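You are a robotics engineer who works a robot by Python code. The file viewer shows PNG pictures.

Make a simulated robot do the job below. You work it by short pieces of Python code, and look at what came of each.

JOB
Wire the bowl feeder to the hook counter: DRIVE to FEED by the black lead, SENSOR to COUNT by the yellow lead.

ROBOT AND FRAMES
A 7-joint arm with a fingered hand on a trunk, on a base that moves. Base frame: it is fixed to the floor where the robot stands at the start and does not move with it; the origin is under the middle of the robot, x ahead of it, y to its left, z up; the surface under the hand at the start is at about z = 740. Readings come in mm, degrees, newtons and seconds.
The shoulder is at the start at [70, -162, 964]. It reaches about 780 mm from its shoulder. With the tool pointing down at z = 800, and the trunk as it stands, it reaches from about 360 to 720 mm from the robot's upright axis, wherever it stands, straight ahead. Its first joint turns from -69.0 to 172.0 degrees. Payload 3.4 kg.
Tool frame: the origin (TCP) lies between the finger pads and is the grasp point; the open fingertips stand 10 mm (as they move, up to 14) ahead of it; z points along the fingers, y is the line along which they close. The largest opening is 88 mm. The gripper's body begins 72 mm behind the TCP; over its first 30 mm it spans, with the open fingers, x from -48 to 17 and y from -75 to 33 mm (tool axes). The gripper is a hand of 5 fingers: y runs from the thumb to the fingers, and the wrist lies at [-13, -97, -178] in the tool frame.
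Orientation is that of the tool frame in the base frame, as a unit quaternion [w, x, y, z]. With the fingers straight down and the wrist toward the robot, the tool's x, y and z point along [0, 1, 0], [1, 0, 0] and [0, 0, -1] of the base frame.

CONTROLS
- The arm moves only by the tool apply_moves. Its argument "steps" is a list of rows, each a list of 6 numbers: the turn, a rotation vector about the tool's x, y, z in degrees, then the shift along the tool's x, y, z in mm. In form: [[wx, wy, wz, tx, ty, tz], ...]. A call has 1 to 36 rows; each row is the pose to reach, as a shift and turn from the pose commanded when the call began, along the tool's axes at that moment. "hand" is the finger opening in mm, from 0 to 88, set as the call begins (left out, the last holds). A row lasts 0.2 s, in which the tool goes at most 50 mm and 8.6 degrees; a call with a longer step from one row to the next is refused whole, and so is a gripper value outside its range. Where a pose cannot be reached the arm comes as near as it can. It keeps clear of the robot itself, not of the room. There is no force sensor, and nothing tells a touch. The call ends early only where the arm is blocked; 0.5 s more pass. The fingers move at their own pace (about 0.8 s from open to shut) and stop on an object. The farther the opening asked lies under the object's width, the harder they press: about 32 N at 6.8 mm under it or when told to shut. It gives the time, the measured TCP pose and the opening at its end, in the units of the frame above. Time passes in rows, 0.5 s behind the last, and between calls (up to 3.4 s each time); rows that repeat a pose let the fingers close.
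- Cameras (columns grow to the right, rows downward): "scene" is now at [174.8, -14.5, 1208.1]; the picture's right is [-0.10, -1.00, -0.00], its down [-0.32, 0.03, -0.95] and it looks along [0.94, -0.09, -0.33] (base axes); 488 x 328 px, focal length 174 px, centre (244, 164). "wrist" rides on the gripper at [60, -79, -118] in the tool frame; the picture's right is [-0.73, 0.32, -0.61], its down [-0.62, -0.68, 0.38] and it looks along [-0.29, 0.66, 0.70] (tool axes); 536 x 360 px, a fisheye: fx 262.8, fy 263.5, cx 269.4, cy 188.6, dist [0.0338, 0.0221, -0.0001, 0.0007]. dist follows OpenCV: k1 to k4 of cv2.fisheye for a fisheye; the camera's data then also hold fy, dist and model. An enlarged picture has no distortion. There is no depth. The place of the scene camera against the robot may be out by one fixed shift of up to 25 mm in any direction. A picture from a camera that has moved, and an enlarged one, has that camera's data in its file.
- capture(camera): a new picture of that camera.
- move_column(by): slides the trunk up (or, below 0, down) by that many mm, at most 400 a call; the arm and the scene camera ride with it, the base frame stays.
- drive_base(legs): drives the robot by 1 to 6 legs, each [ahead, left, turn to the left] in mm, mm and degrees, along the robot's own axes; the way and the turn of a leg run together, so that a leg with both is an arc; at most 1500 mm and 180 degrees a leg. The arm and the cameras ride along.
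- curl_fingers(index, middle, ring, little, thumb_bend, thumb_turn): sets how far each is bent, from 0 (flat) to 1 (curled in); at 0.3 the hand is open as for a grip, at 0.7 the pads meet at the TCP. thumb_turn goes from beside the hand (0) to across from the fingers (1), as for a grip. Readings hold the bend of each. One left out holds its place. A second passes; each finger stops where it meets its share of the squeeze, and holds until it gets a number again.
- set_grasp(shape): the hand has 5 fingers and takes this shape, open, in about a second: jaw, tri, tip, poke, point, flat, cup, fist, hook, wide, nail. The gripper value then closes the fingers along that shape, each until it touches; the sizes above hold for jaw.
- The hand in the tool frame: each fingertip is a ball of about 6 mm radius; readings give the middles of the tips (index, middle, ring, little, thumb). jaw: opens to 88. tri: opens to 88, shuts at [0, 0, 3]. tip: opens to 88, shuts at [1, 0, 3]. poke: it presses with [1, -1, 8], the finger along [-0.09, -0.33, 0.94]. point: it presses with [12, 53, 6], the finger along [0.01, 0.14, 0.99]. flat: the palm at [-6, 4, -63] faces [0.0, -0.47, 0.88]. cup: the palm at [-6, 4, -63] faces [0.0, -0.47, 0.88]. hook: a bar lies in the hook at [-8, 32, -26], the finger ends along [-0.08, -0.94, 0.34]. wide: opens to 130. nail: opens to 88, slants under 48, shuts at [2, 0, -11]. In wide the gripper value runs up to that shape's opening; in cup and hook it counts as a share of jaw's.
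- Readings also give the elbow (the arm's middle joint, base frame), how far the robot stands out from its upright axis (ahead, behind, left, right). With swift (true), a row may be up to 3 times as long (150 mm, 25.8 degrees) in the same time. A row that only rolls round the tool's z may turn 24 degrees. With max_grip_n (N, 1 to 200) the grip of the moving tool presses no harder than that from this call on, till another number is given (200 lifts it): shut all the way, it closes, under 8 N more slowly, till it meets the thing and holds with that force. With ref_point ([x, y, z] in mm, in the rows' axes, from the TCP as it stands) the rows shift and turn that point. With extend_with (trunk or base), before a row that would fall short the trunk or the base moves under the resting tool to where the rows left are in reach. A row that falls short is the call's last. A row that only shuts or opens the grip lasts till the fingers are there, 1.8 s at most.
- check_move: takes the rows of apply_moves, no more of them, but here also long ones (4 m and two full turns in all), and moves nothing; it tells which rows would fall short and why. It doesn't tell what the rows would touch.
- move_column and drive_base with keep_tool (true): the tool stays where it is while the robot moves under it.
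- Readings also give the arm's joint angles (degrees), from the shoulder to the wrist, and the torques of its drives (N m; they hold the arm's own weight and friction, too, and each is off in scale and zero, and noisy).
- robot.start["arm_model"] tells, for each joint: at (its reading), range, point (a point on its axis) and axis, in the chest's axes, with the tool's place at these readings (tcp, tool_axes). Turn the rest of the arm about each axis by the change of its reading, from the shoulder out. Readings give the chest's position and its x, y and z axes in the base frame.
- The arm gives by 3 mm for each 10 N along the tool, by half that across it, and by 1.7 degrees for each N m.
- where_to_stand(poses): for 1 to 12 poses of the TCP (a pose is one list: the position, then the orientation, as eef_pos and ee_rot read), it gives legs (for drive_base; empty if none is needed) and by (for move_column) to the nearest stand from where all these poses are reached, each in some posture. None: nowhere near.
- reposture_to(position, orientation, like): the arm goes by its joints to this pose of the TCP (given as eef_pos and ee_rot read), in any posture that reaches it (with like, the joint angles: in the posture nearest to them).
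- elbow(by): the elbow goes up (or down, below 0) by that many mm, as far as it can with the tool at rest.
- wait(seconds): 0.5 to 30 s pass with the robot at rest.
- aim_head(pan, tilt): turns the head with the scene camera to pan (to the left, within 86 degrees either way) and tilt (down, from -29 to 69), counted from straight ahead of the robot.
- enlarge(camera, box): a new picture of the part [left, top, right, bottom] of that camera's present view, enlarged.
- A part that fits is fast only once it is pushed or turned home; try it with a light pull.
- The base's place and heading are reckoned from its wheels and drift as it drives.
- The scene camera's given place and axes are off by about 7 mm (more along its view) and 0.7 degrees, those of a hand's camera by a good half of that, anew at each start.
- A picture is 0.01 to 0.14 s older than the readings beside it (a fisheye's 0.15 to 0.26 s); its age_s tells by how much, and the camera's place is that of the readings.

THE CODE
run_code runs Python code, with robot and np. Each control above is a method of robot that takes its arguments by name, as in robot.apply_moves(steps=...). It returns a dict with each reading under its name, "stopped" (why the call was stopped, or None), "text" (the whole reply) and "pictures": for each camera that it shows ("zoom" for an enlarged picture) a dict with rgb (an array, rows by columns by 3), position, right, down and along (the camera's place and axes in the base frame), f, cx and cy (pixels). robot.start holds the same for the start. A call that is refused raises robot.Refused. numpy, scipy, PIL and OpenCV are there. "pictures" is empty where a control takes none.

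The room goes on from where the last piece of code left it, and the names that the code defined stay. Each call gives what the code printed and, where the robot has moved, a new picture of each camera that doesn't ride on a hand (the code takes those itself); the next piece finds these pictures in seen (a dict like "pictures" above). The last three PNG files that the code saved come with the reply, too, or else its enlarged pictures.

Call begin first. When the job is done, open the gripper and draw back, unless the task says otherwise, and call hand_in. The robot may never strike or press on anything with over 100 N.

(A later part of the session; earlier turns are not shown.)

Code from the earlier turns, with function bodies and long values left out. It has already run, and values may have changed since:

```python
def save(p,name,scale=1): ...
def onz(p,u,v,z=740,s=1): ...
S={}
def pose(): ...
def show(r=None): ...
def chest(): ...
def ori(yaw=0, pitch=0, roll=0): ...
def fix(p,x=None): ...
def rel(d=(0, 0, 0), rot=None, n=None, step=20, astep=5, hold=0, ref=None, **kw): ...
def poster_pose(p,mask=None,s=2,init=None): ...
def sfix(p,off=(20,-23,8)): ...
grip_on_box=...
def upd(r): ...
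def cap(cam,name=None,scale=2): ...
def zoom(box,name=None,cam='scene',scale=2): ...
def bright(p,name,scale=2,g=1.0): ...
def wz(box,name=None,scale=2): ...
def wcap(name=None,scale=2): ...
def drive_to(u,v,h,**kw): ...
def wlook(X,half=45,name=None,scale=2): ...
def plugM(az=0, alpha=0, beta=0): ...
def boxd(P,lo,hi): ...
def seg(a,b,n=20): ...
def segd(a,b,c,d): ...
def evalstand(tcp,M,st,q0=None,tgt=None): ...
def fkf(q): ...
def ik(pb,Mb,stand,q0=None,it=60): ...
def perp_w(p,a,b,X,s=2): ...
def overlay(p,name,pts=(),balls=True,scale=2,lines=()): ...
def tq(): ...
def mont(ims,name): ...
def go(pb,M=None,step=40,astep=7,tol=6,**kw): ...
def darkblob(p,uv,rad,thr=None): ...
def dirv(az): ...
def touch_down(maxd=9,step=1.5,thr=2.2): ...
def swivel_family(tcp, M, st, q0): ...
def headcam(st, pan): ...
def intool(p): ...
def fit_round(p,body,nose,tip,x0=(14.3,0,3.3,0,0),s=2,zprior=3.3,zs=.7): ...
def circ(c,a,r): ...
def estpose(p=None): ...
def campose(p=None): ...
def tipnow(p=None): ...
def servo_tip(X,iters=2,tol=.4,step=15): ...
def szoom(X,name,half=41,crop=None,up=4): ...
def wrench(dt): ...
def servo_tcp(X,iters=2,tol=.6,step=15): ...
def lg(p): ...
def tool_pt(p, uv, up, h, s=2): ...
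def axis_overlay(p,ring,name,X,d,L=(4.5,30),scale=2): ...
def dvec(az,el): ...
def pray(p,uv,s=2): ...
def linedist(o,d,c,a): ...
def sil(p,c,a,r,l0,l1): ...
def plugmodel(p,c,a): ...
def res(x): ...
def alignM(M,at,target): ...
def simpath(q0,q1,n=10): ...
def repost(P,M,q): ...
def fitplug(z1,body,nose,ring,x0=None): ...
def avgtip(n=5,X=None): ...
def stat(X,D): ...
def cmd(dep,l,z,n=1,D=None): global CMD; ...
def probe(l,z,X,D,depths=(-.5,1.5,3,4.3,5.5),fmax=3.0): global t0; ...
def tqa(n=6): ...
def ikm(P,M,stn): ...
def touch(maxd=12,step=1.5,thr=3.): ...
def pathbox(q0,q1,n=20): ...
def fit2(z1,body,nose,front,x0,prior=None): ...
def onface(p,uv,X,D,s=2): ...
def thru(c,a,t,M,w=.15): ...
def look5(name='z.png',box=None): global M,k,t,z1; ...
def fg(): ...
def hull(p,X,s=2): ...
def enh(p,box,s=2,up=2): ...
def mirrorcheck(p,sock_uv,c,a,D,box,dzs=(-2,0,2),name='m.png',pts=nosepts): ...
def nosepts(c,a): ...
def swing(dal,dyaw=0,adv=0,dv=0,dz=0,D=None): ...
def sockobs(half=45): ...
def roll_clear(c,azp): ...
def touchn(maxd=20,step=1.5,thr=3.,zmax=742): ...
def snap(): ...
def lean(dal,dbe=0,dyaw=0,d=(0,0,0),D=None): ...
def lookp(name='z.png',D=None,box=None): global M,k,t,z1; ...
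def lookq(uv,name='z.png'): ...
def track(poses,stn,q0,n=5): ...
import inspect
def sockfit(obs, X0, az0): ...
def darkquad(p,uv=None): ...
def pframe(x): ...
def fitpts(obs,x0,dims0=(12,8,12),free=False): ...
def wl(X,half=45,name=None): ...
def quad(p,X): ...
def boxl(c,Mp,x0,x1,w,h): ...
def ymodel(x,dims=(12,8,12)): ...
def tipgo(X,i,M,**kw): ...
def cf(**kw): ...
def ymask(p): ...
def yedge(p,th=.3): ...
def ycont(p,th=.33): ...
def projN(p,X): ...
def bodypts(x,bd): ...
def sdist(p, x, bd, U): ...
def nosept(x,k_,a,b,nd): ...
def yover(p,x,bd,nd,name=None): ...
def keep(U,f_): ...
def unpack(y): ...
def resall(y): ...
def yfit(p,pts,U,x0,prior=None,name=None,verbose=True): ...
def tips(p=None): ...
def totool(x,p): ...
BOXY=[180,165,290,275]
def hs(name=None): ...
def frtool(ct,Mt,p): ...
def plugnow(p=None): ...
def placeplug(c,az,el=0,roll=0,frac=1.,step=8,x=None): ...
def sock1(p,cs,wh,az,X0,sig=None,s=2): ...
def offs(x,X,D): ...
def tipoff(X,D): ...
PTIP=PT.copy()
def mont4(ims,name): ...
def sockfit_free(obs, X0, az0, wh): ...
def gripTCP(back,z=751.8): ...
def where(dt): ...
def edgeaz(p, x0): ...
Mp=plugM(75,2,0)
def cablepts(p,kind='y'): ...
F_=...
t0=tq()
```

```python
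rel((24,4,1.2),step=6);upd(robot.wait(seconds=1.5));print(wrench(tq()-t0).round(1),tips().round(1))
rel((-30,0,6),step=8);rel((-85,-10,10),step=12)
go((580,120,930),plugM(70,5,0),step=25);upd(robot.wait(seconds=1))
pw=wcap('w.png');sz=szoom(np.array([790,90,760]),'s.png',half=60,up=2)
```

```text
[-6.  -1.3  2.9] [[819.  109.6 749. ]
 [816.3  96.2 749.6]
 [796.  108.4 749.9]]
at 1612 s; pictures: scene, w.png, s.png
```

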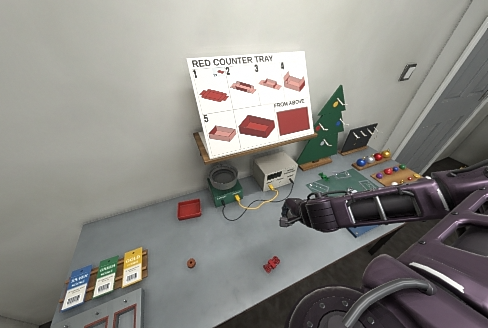

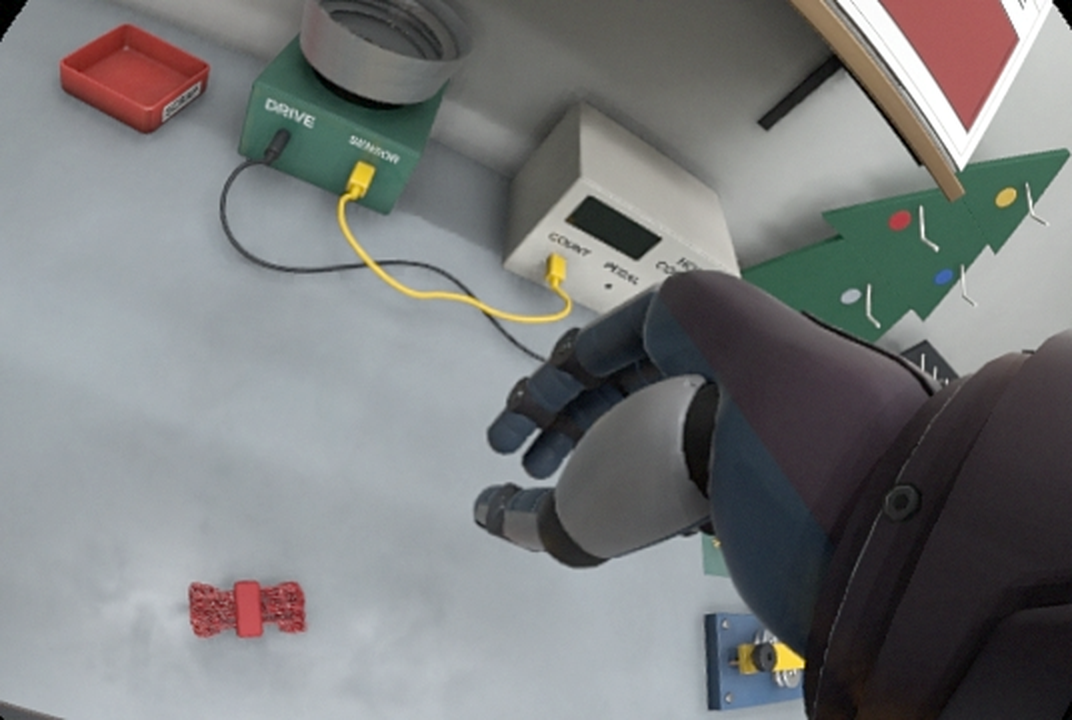

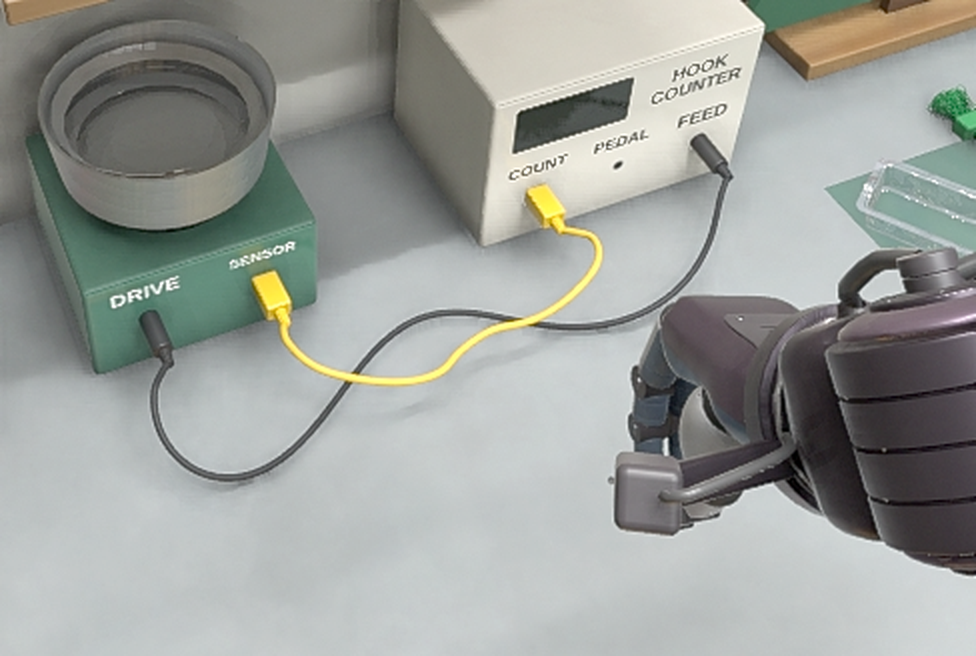

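```python
print('black',[onz(pw,*uv,743,2)[:2].round(0).tolist() for uv in [(222,210),(235,245),(265,265),(300,270),(350,265),(410,262),(470,295),(520,345),(545,360)]])
print('yellow',[onz(pw,*uv,778,2)[:2].round(0).tolist() for uv in [(345,225),(375,268),(400,288),(420,296),(460,298),(500,315),(540,321),(568,305)]])
off=onz(pw,265,265,743,2)-onz(sz,235,478,743,2);print(off)
print('black scene',[(onz(sz,*uv,743,2))[:2].round(0).tolist() for uv in [(160,430),(200,472),(235,478),(290,452),(460,313),(560,326),(610,324),(660,300),(700,260)]])
print('sock',onface(sz,(150,318),np.array([855.5,262.4,781]),np.array([1,0,0])),onz(sz,150,318,781,2),onz(sz,700,142,781,2))
```

```text
black [[794.0, 278.0], [768.0, 256.0], [761.0, 230.0], [768.0, 206.0], [790.0, 172.0], [817.0, 127.0], [810.0, 71.0], [781.0, 19.0], [776.0, -6.0]]
yellow [[793.0, 188.0], [767.0, 157.0], [758.0, 136.0], [759.0, 121.0], [771.0, 92.0], [771.0, 58.0], [782.0, 22.0], [812.0, -5.0]]
[ -7.36 -27.54   0.  ]
black scene [[813.0, 286.0], [779.0, 274.0], [768.0, 258.0], [772.0, 225.0], [821.0, 96.0], [789.0, 46.0], [779.0, 17.0], [783.0, -20.0], [800.0, -60.0]]
sock [855.5  275.18 786.2 ] [859.12 274.21 781.  ] [857.31 -91.25 781.  ]
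at 1612 s; pictures: none, as the robot has not moved
```

```python
Mq=plugM(85,2,0)
go((715,236,800),Mq,step=25);go((720,236,756),Mq,step=8);show();t0=tq()
for i in range(8):
    rel((0,0,-1),n=1);F_=wrench(tq()-t0)
    if tips()[:,2].min()<748 or F_[2]>6: break
print(tips()[:,2],F_);t0=tq()
rel((55,0,0),step=7);upd(robot.wait(seconds=1));print(wrench(tq()-t0).round(1),tips().round(0));pw=wcap('w1.png')
rel((-60,0,8),step=10)
go((705,140,764),Mq,step=15)
rel((68,0,0),step=8);upd(robot.wait(seconds=1));rel((-65,0,4),step=10)
go((580,120,930),plugM(70,5,0),step=25);upd(robot.wait(seconds=1))
pw=wcap('w.png');sz=szoom(np.array([790,90,760]),'s.png',half=60,up=2)
```

```text
t 1616.2 tcp(bench) [719.3 237.5 756.3] x [0.08 1.   0.03] y [ 1.   -0.08 -0.  ] z [-0.    0.03 -1.  ] w 9.5 stopped None
  joints [52.3, 67.7, -101.6, 96.4, 11.9, -43.0, 106.6] elbow [ 509.86   77.82 1121.  ] robot [181.54 413.59] 22.41 chest z 1213.7999999999997
[748.38 747.79 748.12] [-0.14  0.07 -0.63]
[ 0.3 -0.6 -3. ] [[783. 244. 749.]
 [782. 229. 748.]
 [761. 239. 749.]]
at 1635 s; pictures: scene, w1.png, w.png, s.png
```

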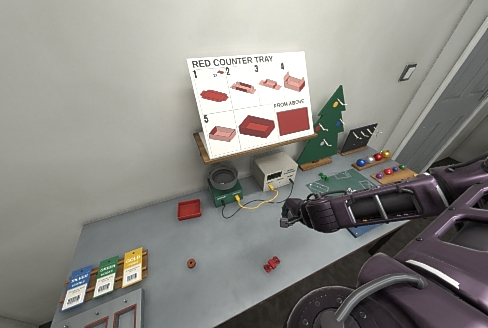

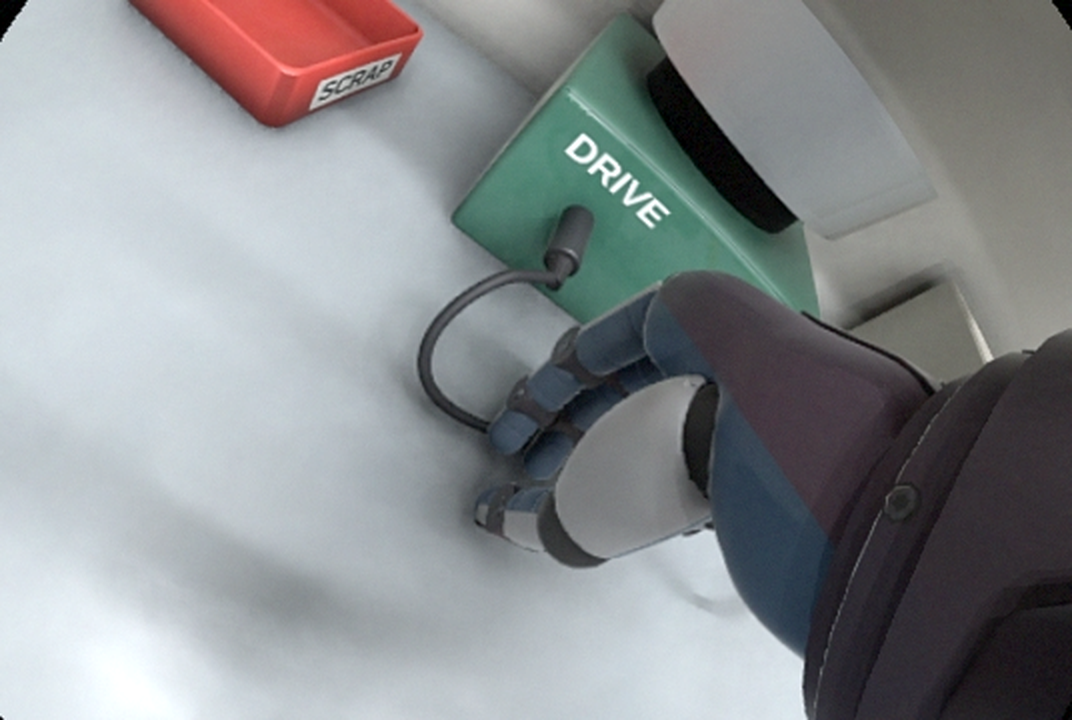

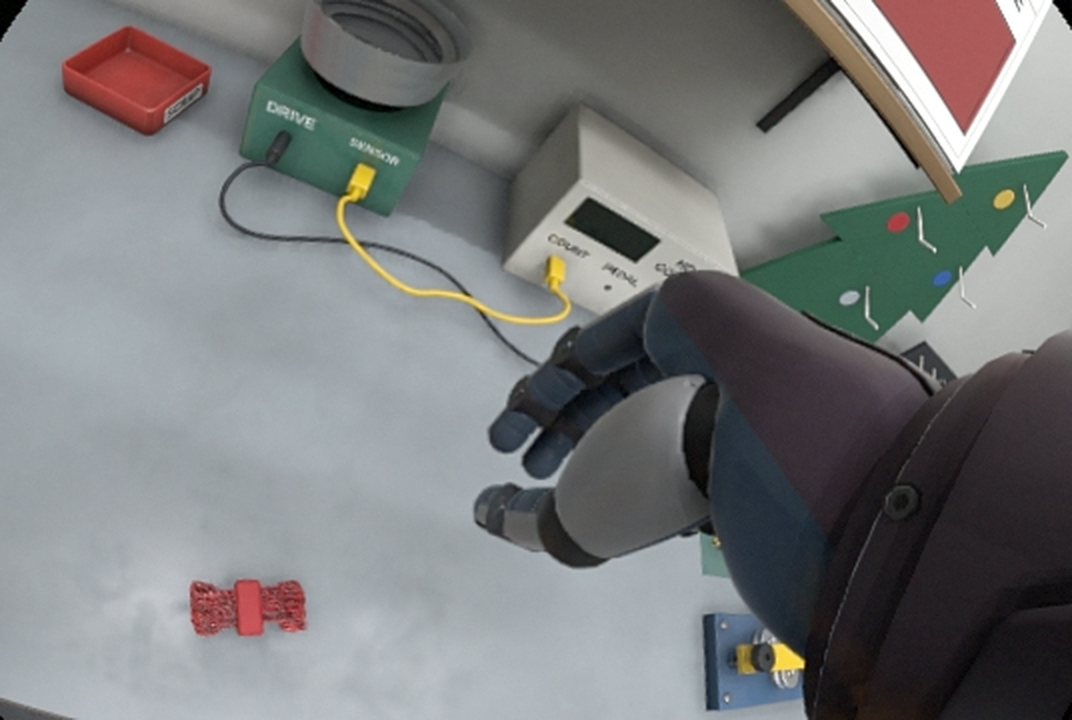

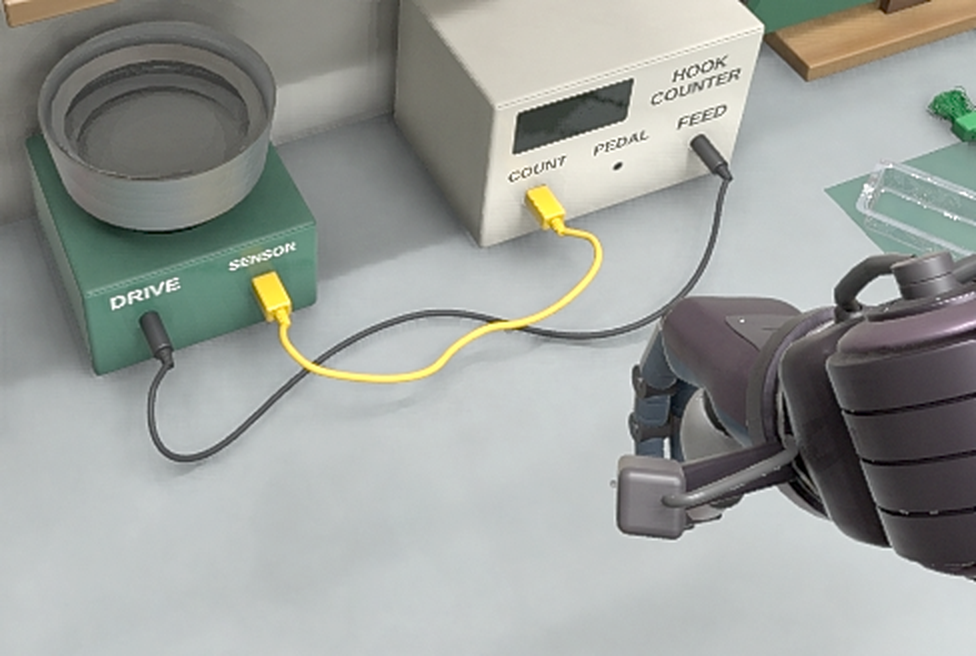

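```python
go((700,150,880),plugM(40,12,0),step=25)
go((800,235,835),plugM(8,15,0),step=20);show()
a1=wl(np.array([845,262,781.]),25);a2=wlook(np.array([845,192,781.]),25)
go((800,20,835),plugM(8,15,0),step=25);show()
a3=wl(np.array([845,11,781.]),25);a4=wlook(np.array([845,-107,781.]),20)
mont4([p['rgb'] for p in(a1,a2,a3,a4)],'m.png')
```

```text
t 1639.4 tcp(bench) [796.9 235.7 835.9] x [0.96 0.14 0.26] y [ 0.15 -0.99  0.  ] z [ 0.25  0.04 -0.97] w 10.1 stopped None
  joints [73.5, 52.2, -108.1, 82.3, 48.6, -81.5, 155.3] elbow [ 578.35  156.2  1149.2 ] robot [181.54 413.59] 22.41 chest z 1215.4999999999998
t 1642.3 tcp(bench) [800.3  18.9 833.4] x [0.96 0.13 0.26] y [ 0.14 -0.99 -0.  ] z [ 0.26  0.04 -0.97] w 10.1 stopped None
  joints [72.8, 70.8, -114.0, 68.5, 50.8, -55.1, 136.0] elbow [ 524.33   74.69 1164.7 ] robot [181.54 413.59] 22.41 chest z 1214.4999999999998
at 1643 s; pictures: scene, m.png
```

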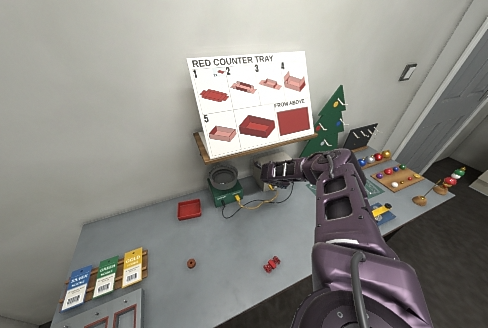

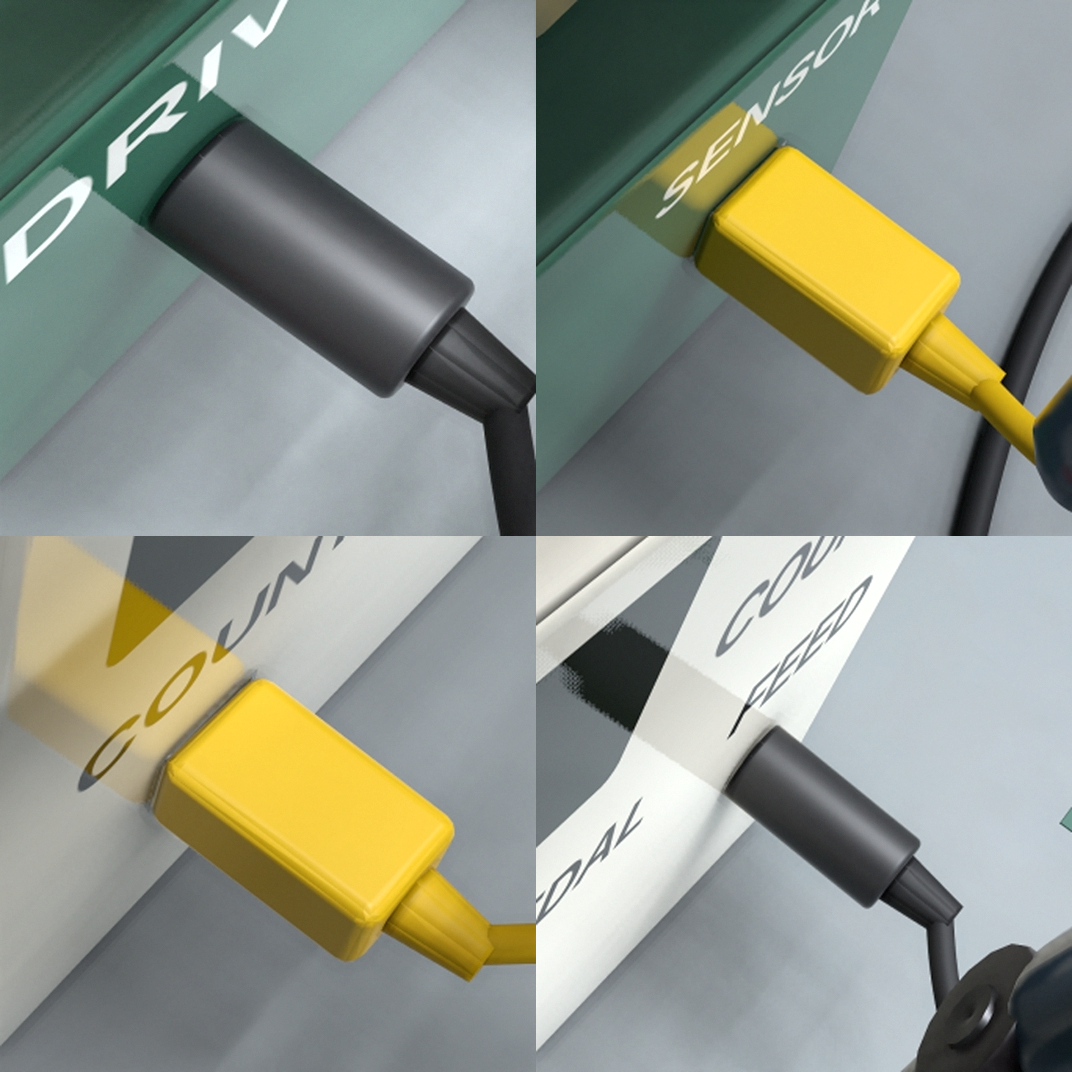

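```python
xc=yfit(a3,[],[(306,540),(320,564),(500,708),(680,848),(704,848),(908,598),(896,564),(700,418),(536,292),(510,288),(334,458)],np.r_[854,11,781,0.7,0,0],lambda x:[x[4]*.5,x[5]*.5,(x[2]-781.3)*2])
upd(robot.set_grasp(shape='tip'));rel((0,0,0),n=1,hold=3,hand=30)
D2=dvec(.6,0);L2=np.cross([0,0,1],D2);M23=plugM(-1,24,0)
Pb=xc[:3]-19*D2;Pb[2]=781.3
go(Pb-M23@PTIP+[0,0,25],M23,step=10)
go(Pb-M23@PTIP,M23,step=5);upd(robot.wait(seconds=.6));g1=wz(BOXY,'h.png');show();print(tips(g1)[[0,2]]-Pb,tips()[[0,2]]-Pb)
```

```text
fit [855.6   10.59 780.44  -0.21   1.73  -5.66] maxres 4.9
t 1649.8 tcp(bench) [835.4  10.3 782. ] x [ 0.91 -0.02  0.41] y [-0.02 -1.    0.  ] z [ 0.41 -0.01 -0.91] w 29.1 stopped None
  joints [60.1, 56.6, -110.7, 43.1, 54.3, -44.7, 145.8] elbow [ 548.32  126.03 1110.3 ] robot [181.54 413.59] 22.41 chest z 1214.4999999999998
[[  0.14 -23.08  -0.28]
 [  1.    19.51  -0.16]] [[ -0.68 -21.29  -1.83]
 [  0.23  21.3   -1.69]]
at 1650 s; pictures: scene, h.png
```

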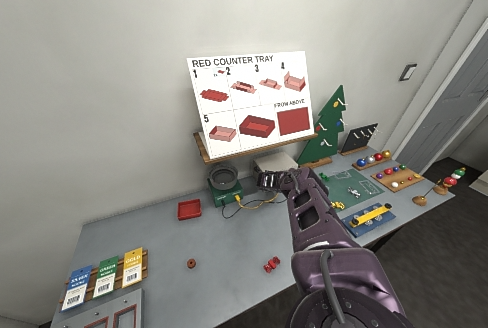

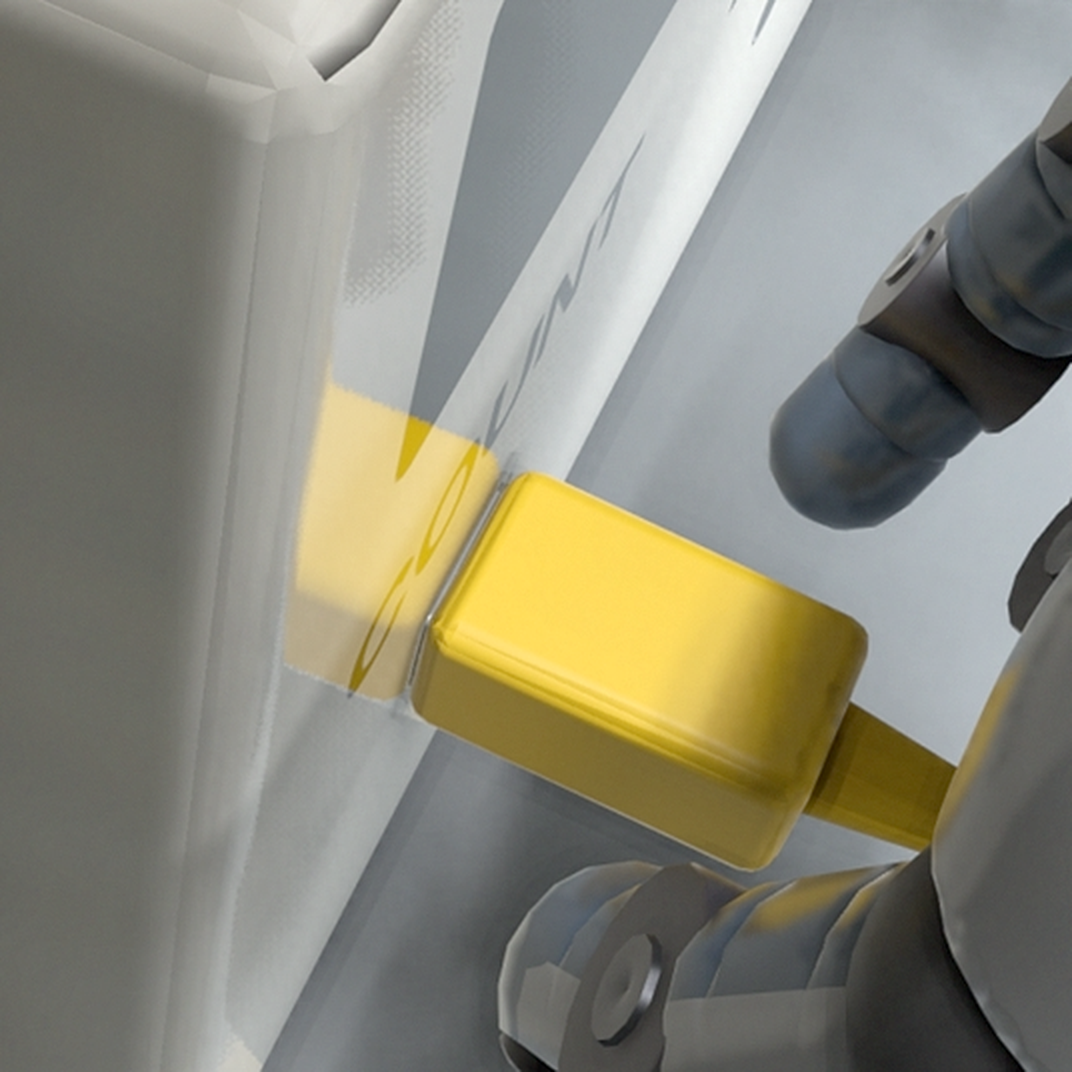

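```python
rel(1.3*L2+[0,0,.8],n=2);t0=tq()
rel((0,0,0),n=1,hold=3,hand=0,max_grip_n=24);fg();print(wrench(tq()-t0).round(1))
BOXG2=[210,205,250,245]
upd(robot.wait(seconds=.5));ims=[wz(BOXG2)['rgb']];p0=pose()[0]
for i in range(9):
    rel(1.5*D2+.35*L2,n=1);F_=wrench(tq()-t0);print(i,(pose()[0]-p0).round(1),F_.round(1),S['fingertips'][0],S['fingertips'][4])
    if i in(2,4): upd(robot.wait(seconds=.5));ims.append(wz(BOXG2)['rgb'])
    if -F_@D2>16.5: break
upd(robot.wait(seconds=.5));ims.append(wz(BOXG2)['rgb']);mont4(ims[-4:],'m.png');npush=i+1
```

```text
[1.5, 10.4, 2.5] [-7.8, -2.2, -49.1] [-0.6, -11.3, 1.6] 7.5 [60.4, 57.0, -110.7, 44.2, 53.7, -45.3, 146.4]
[ 1.1 -0.7 -2.6]
0 [ 0.1 -0.   0. ] [-2.9 -1.9 -1.4] [1.5, 10.4, 2.5] [-0.8, -10.4, 2.3]
1 [0.4 0.  0.1] [-2.4 -3.2 -4.5] [1.5, 10.4, 2.5] [-0.8, -10.4, 2.3]
2 [ 1.8 -0.4  1.1] [-9.1 -1.3 -1.2] [1.5, 10.4, 2.5] [-1.7, -11.0, 2.1]
3 [ 2.1 -0.1  1. ] [-11.9  -1.7  -1.5] [1.5, 10.4, 2.5] [-1.8, -11.2, 2.4]
4 [ 2.2 -0.9 -0.1] [-13.6  -0.3  -1.6] [1.5, 10.4, 2.5] [-1.8, -11.2, 2.4]
5 [ 2.5 -0.6  0.3] [-15.6  -1.3  -4.8] [1.5, 10.4, 2.5] [-1.8, -11.2, 2.4]
6 [ 4.6 -0.   0.5] [-12.2  -2.7  -2.9] [0.3, 9.7, 3.2] [-5.5, -10.6, 2.0]
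7 [6.  0.6 0.1] [-15.2  -0.7  -2. ] [0.3, 9.7, 3.2] [-6.3, -10.1, 1.5]
8 [7.2 0.6 0.8] [-17.7  -1.1  -1.2] [0.3, 9.7, 3.2] [-6.3, -10.1, 1.5]
at 1660 s; pictures: scene, m.png
```

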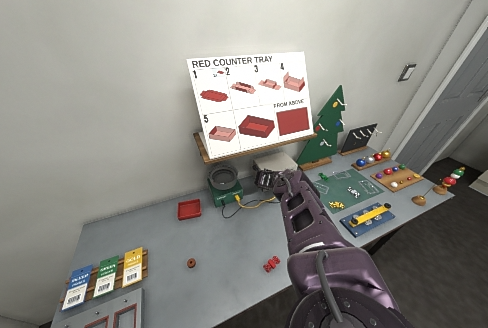

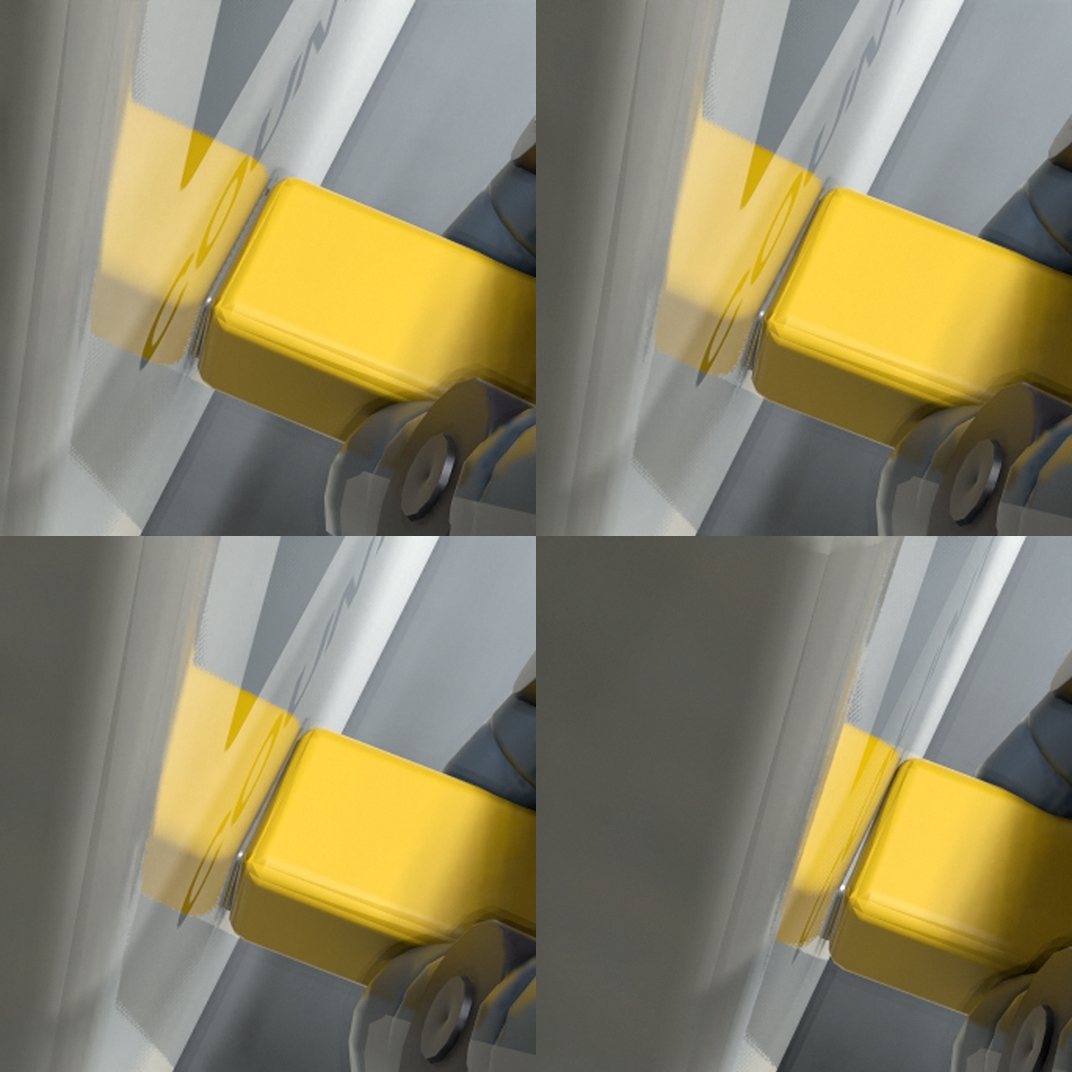

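```python
ims=[]
rel(-3*D2+2*L2,rot=(0,-3,-4),ref=tips()[[0,2]].mean(0),n=3);upd(robot.wait(seconds=.5));print(wrench(tq()-t0).round(1),S['fingertips'][0],S['fingertips'][4]);ims.append(wz(BOXG2)['rgb'])
rel(1.5*D2+1.5*L2,n=2);upd(robot.wait(seconds=.5));print(wrench(tq()-t0).round(1),S['fingertips'][0],S['fingertips'][4]);ims.append(wz(BOXG2)['rgb'])
mont4(ims,'m.png');h9=wz(BOXY,'h.png')
```

```text
[-6.8 -5.8 -2.8] [-0.1, 11.3, 4.2] [-7.0, -9.2, 1.0]
[-8.2 -6.7 -1.8] [-0.1, 11.3, 4.2] [-7.0, -9.2, 1.0]
at 1663 s; pictures: scene, m.png, h.png
```

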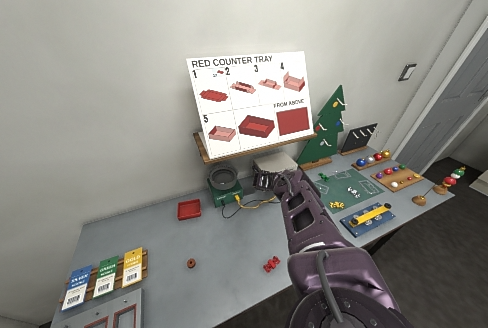

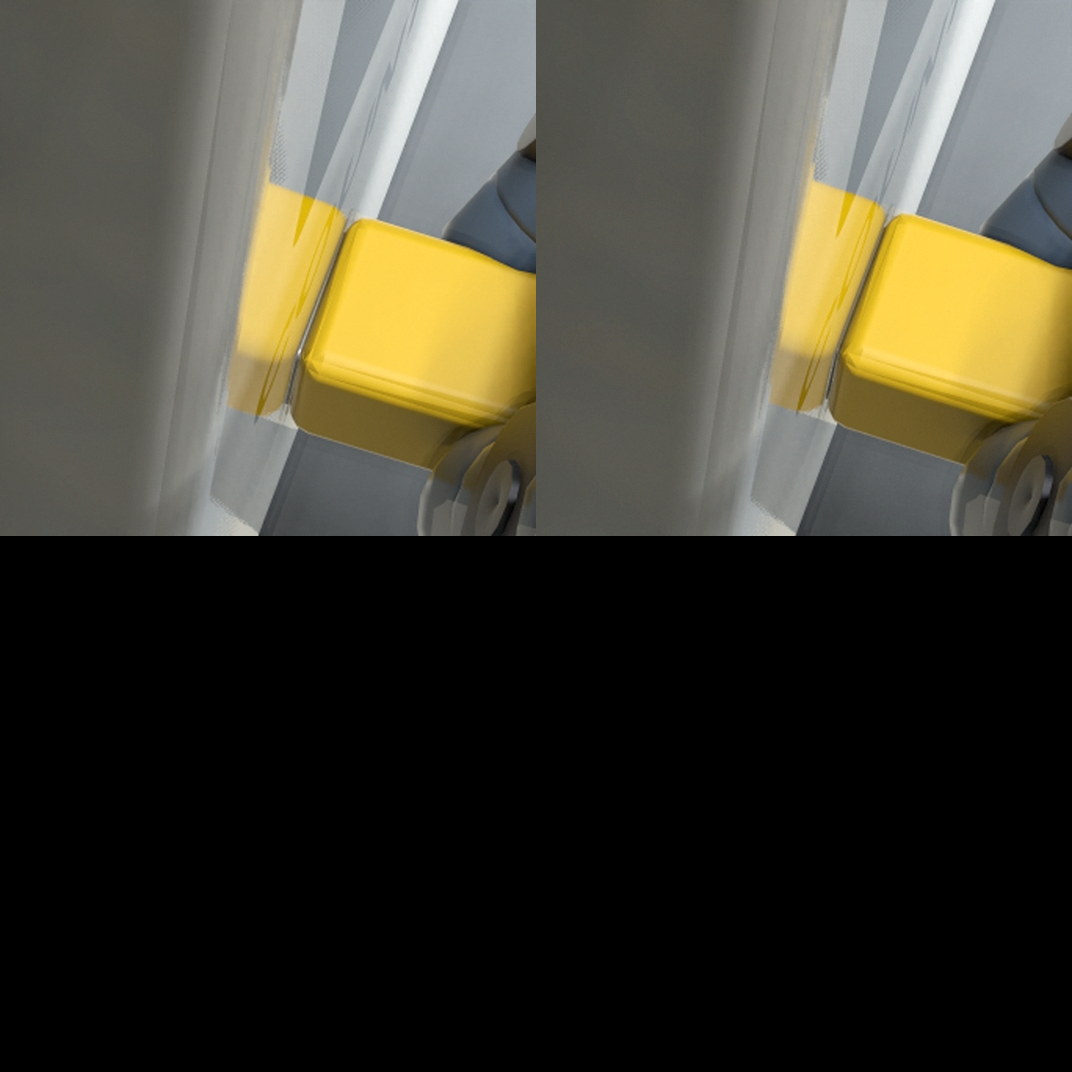

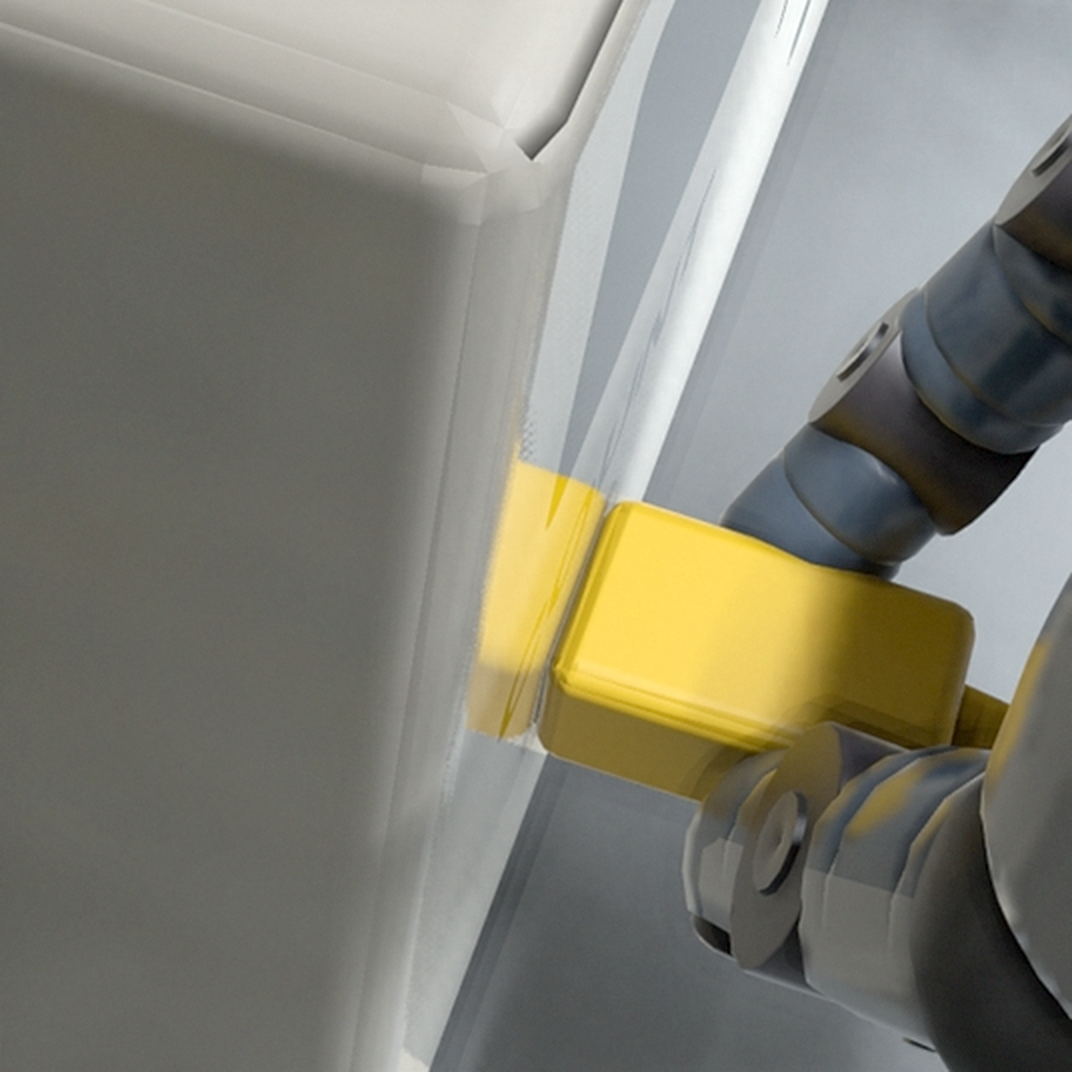

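```python
rel(-2.5*D2-2.5*L2,n=2,hold=2,hand=32);upd(robot.wait(seconds=.5));ims=[wz(BOXG2)['rgb']]
rel(-6*D2+[0,0,28],step=8);go((800,20,835),plugM(8,15,0),step=12)
a3=wl(np.array([845,11,781.]),25);ims.append(a3['rgb']);mont(ims,'m.png')
go((690,120,900),plugM(40,12,0),step=25);show()
```

```text
t 1670.3 tcp(bench) [689.2 120.  899.6] x [0.75 0.63 0.2 ] y [ 0.64 -0.77  0.01] z [ 0.16  0.13 -0.98] w 34.5 stopped None
  joints [77.1, 94.3, -109.4, 119.5, 30.5, -66.5, 125.3] elbow [ 426.45    5.43 1203.7 ] robot [181.54 413.59] 22.41 chest z 1213.4999999999998
at 1670 s; pictures: scene, m.png
```

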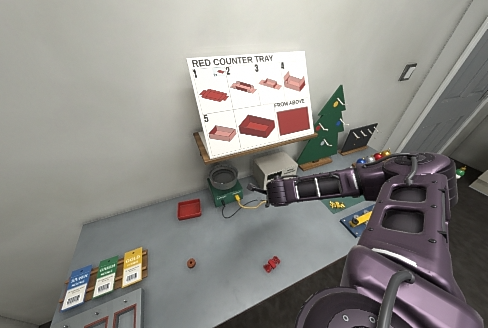

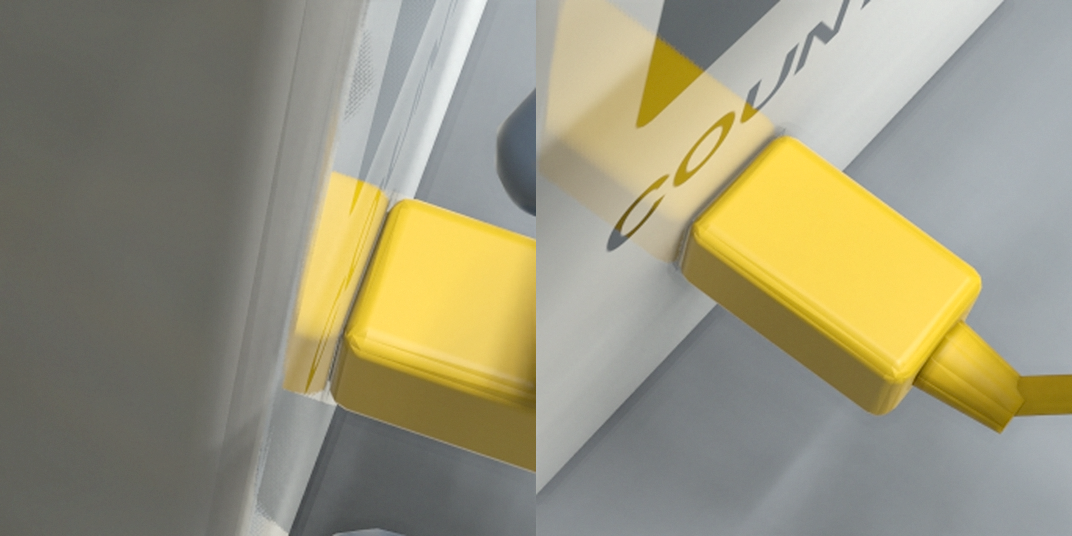

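```python
go((640,300,1000),plugM(85,0,0),step=30)
upd(robot.set_grasp(shape='jaw'));rel((0,0,0),n=1,hold=3,hand=34,max_grip_n=200);show()
r=upd(robot.drive_base(legs=[[-330,-20,0],[0,0,-50]]));print(r['stopped']);show()
upd(robot.aim_head(pan=-86,tilt=25));upd(robot.wait(seconds=.5));sc=sfix(cap('scene'));save(sc,'s.png',2)
print(S['stands out'],grip_on_box)
```

```text
t 1675.5 tcp(bench) [638.1 300.  999.7] x [0.08 1.   0.  ] y [ 1.   -0.08 -0.  ] z [-0.  0. -1.] w 32.6 stopped None
  joints [89.9, 80.5, -107.2, 142.8, 38.6, -82.1, 96.8] elbow [ 492.12   44.3  1230.8 ] robot [181.54 413.59] 22.41 chest z 1240.6999999999998
None
t 1680.2 tcp(bench) [  65.8 -162.6 1000.1] x [0.83 0.55 0.  ] y [ 0.55 -0.83 -0.  ] z [ 0.  0. -1.] w 32.6 stopped None
  joints [89.9, 80.5, -107.2, 142.9, 38.6, -82.1, 96.8] elbow [-224.69 -210.69 1232.  ] robot [-130.6   264.97] -29.39 chest z 1241.2999999999997
[425.0, 261.0, 261.0, 528.0] (array([ -893.24, -1514.16,   639.3 ]), array([[-0.48, -0.8 ,  0.35],
       [-0.88,  0.42, -0.24],
       [ 0.04, -0.42, -0.9 ]]), [121.4, 30.2, -120.7, 69.7, 115.3, -76.4, 32.6], array([ -764.46, -1505.68,   401.7 ]), array([[ 0.21, -0.5 ,  0.84],
       [ 0.98,  0.11, -0.17],
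       [-0.01,  0.86,  0.51]]), [-1064.4, -1351.6, 151.6], 706.0)
at 1682 s; pictures: scene, s.png
```

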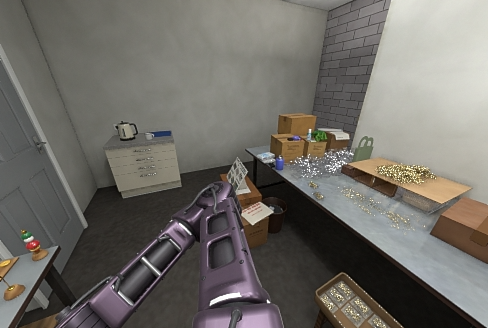

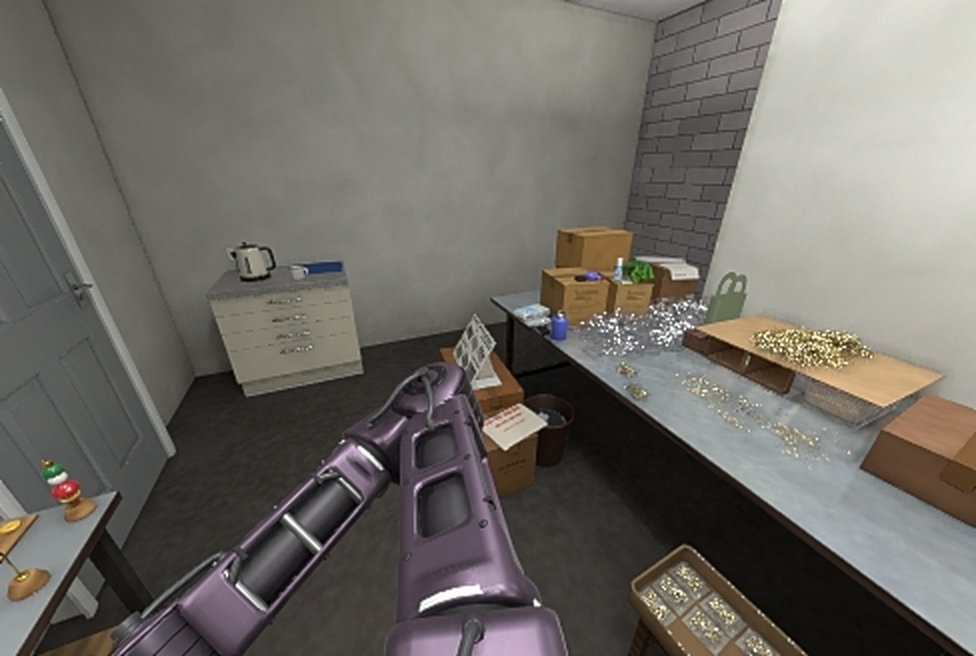

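```python
def inchest(d,yaw=0,pitch=0):
    cp,cM=chest();h=S['robot x, y, heading'][2];return cp+cM@np.array(d,float),ori(h+yaw,pitch)
x,y,h=S['robot x, y, heading'];stn=(x,y,h,S['chest position'][2])
P1,M1=inchest((470,-170,-130),0,0);q0=np.array(S['joint angles'])
q,e,pts,m=ik(P1,M1,stn,[121,45,-115,100,95,-76,50],it=30);print(P1,q.round(0),e,m);A=pathbox(q0,q)
if e<1:
    repost(P1,M1,q);show();print(S['stands out'])
    r=upd(robot.drive_base(legs=[[0,0,-90-S['robot x, y, heading'][2]],[900,30,0]]));print(r['stopped']);show()
    upd(robot.aim_head(pan=-35,tilt=30));upd(robot.wait(seconds=.5));sc=sfix(cap('scene'));save(sc,'s.png',2)
```

```text
[ 198.27 -113.43 1110.88] [ 124.   55. -121.  127.   67.  -65.   77.] 1.8198773652309366e-13 16.176136187576034
tcp [  66. -161. 1001.] [ 201. -113. 1110.]
wrist [  20. -115. 1135.] [ 139.  -93. 1244.]
elbow [-225. -217. 1233.] [-115. -202. 1337.]
cam [  73.  -63. 1125.] [ 162.  -22. 1234.]
t 1683.8 tcp(bench) [ 198.2 -114.1 1110.5] x [0.49 0.87 0.  ] y [ 0.87 -0.49 -0.  ] z [-0.  0. -1.] w 32.6 stopped None
  joints [119.7, 57.1, -115.6, 127.0, 66.4, -67.8, 75.5] elbow [-116.71 -205.17 1327.7 ] robot [-130.68  264.91] -29.39 chest z 1242.0999999999997
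[525.0, 261.0, 261.0, 478.0]
None
t 1691.2 tcp(bench) [ -303.3 -1090.3  1110.5] x [ 1.   -0.03  0.  ] y [-0.03 -1.   -0.  ] z [ 0.  0. -1.] w 32.6 stopped None
  joints [119.7, 57.1, -115.5, 127.1, 66.5, -67.9, 75.5] elbow [-530.35 -851.32 1327.4 ] robot [-117.19 -622.05] -91.79 chest z 1243.0999999999997
at 1693 s; pictures: scene, s.png
```

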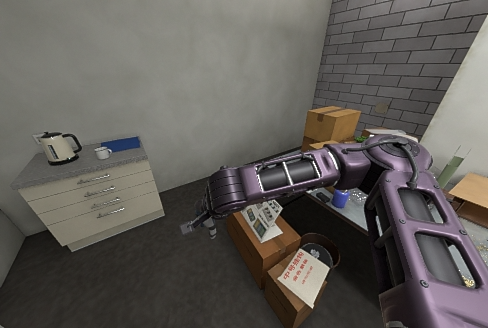

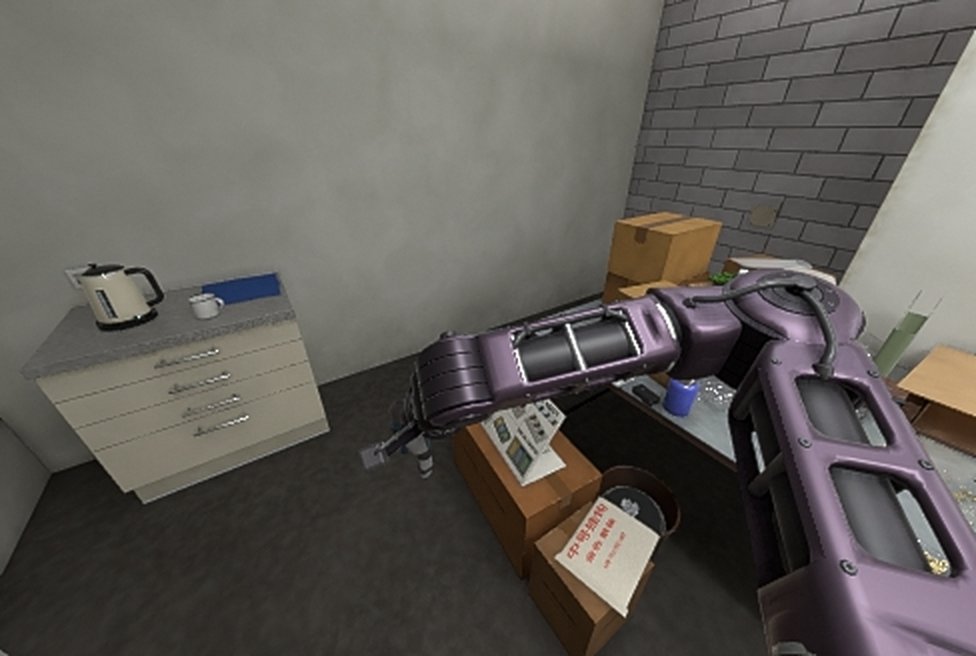

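```python
for nm,uv,z_ in [('big box floor near',(522,579),0),('big box floor far',(456,470),0),('small box floor',(575,655),0),('small box floor2',(530,590),0),('cabinet',(330,430),0),('cab2',(143,502),0),('poster FR',(522,486),398),('poster rear',(566,465),398),('box top near',(526,518),395),('box top rear',(601,472),395),('wall base',(400,357),0)]:
    print(nm,onz(sc,*uv,z_,2).round(0))
zz=sfix(zoom([220,180,310,255],'z.png'))
try:
    tp,Rp,n=poster_pose(zz,None,1);print(tp,Rp,n)
except Exception as ex: print(ex)
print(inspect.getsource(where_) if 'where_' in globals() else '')
```

```text
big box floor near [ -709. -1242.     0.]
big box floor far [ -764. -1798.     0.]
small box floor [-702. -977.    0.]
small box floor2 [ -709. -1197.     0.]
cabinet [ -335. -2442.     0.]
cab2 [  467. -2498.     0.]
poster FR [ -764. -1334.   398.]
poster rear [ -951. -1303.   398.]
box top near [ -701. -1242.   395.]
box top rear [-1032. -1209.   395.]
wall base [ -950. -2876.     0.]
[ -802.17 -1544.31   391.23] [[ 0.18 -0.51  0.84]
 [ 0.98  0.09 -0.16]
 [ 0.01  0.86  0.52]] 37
at 1693 s; pictures: z.png
```

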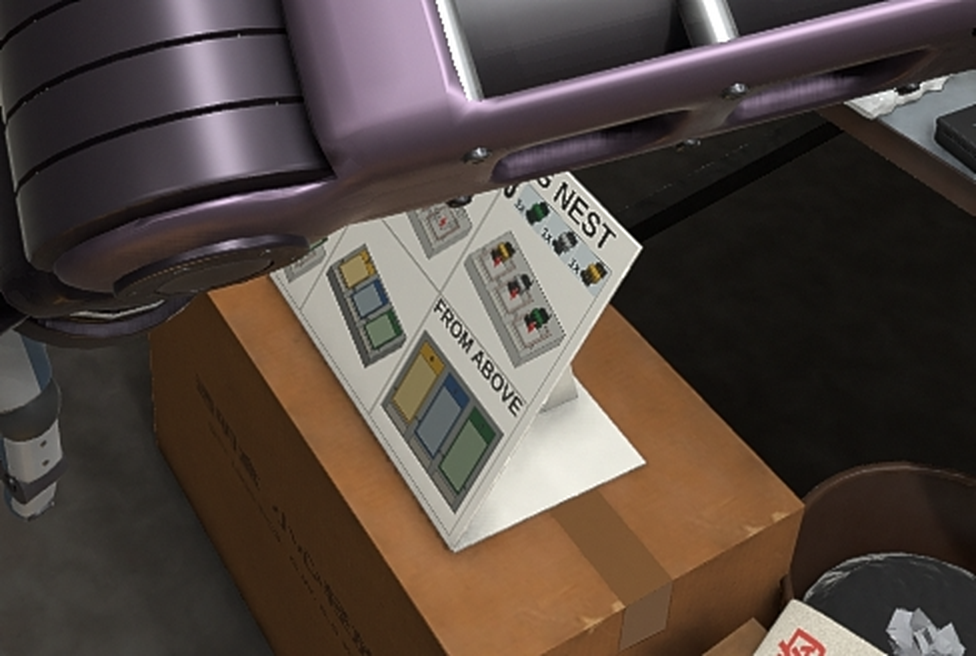

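```python
drive_to(-215,-1790,172-360);show()
upd(robot.aim_head(pan=-12,tilt=55));upd(robot.wait(seconds=.5));sc=sfix(cap('scene'));save(sc,'s.png',2)
```

```text
t 1703.4 tcp(bench) [ -653.6 -1554.4  1110.8] x [-0.15 -0.99  0.  ] y [-0.99  0.15 -0.  ] z [ 0. -0. -1.] w 32.6 stopped None
  joints [119.6, 57.0, -115.5, 126.9, 66.4, -67.8, 75.5] elbow [ -388.86 -1357.64  1326.1 ] robot [ -214.69 -1796.13] 171.21 chest z 1242.0999999999997
at 1705 s; pictures: scene, s.png
```

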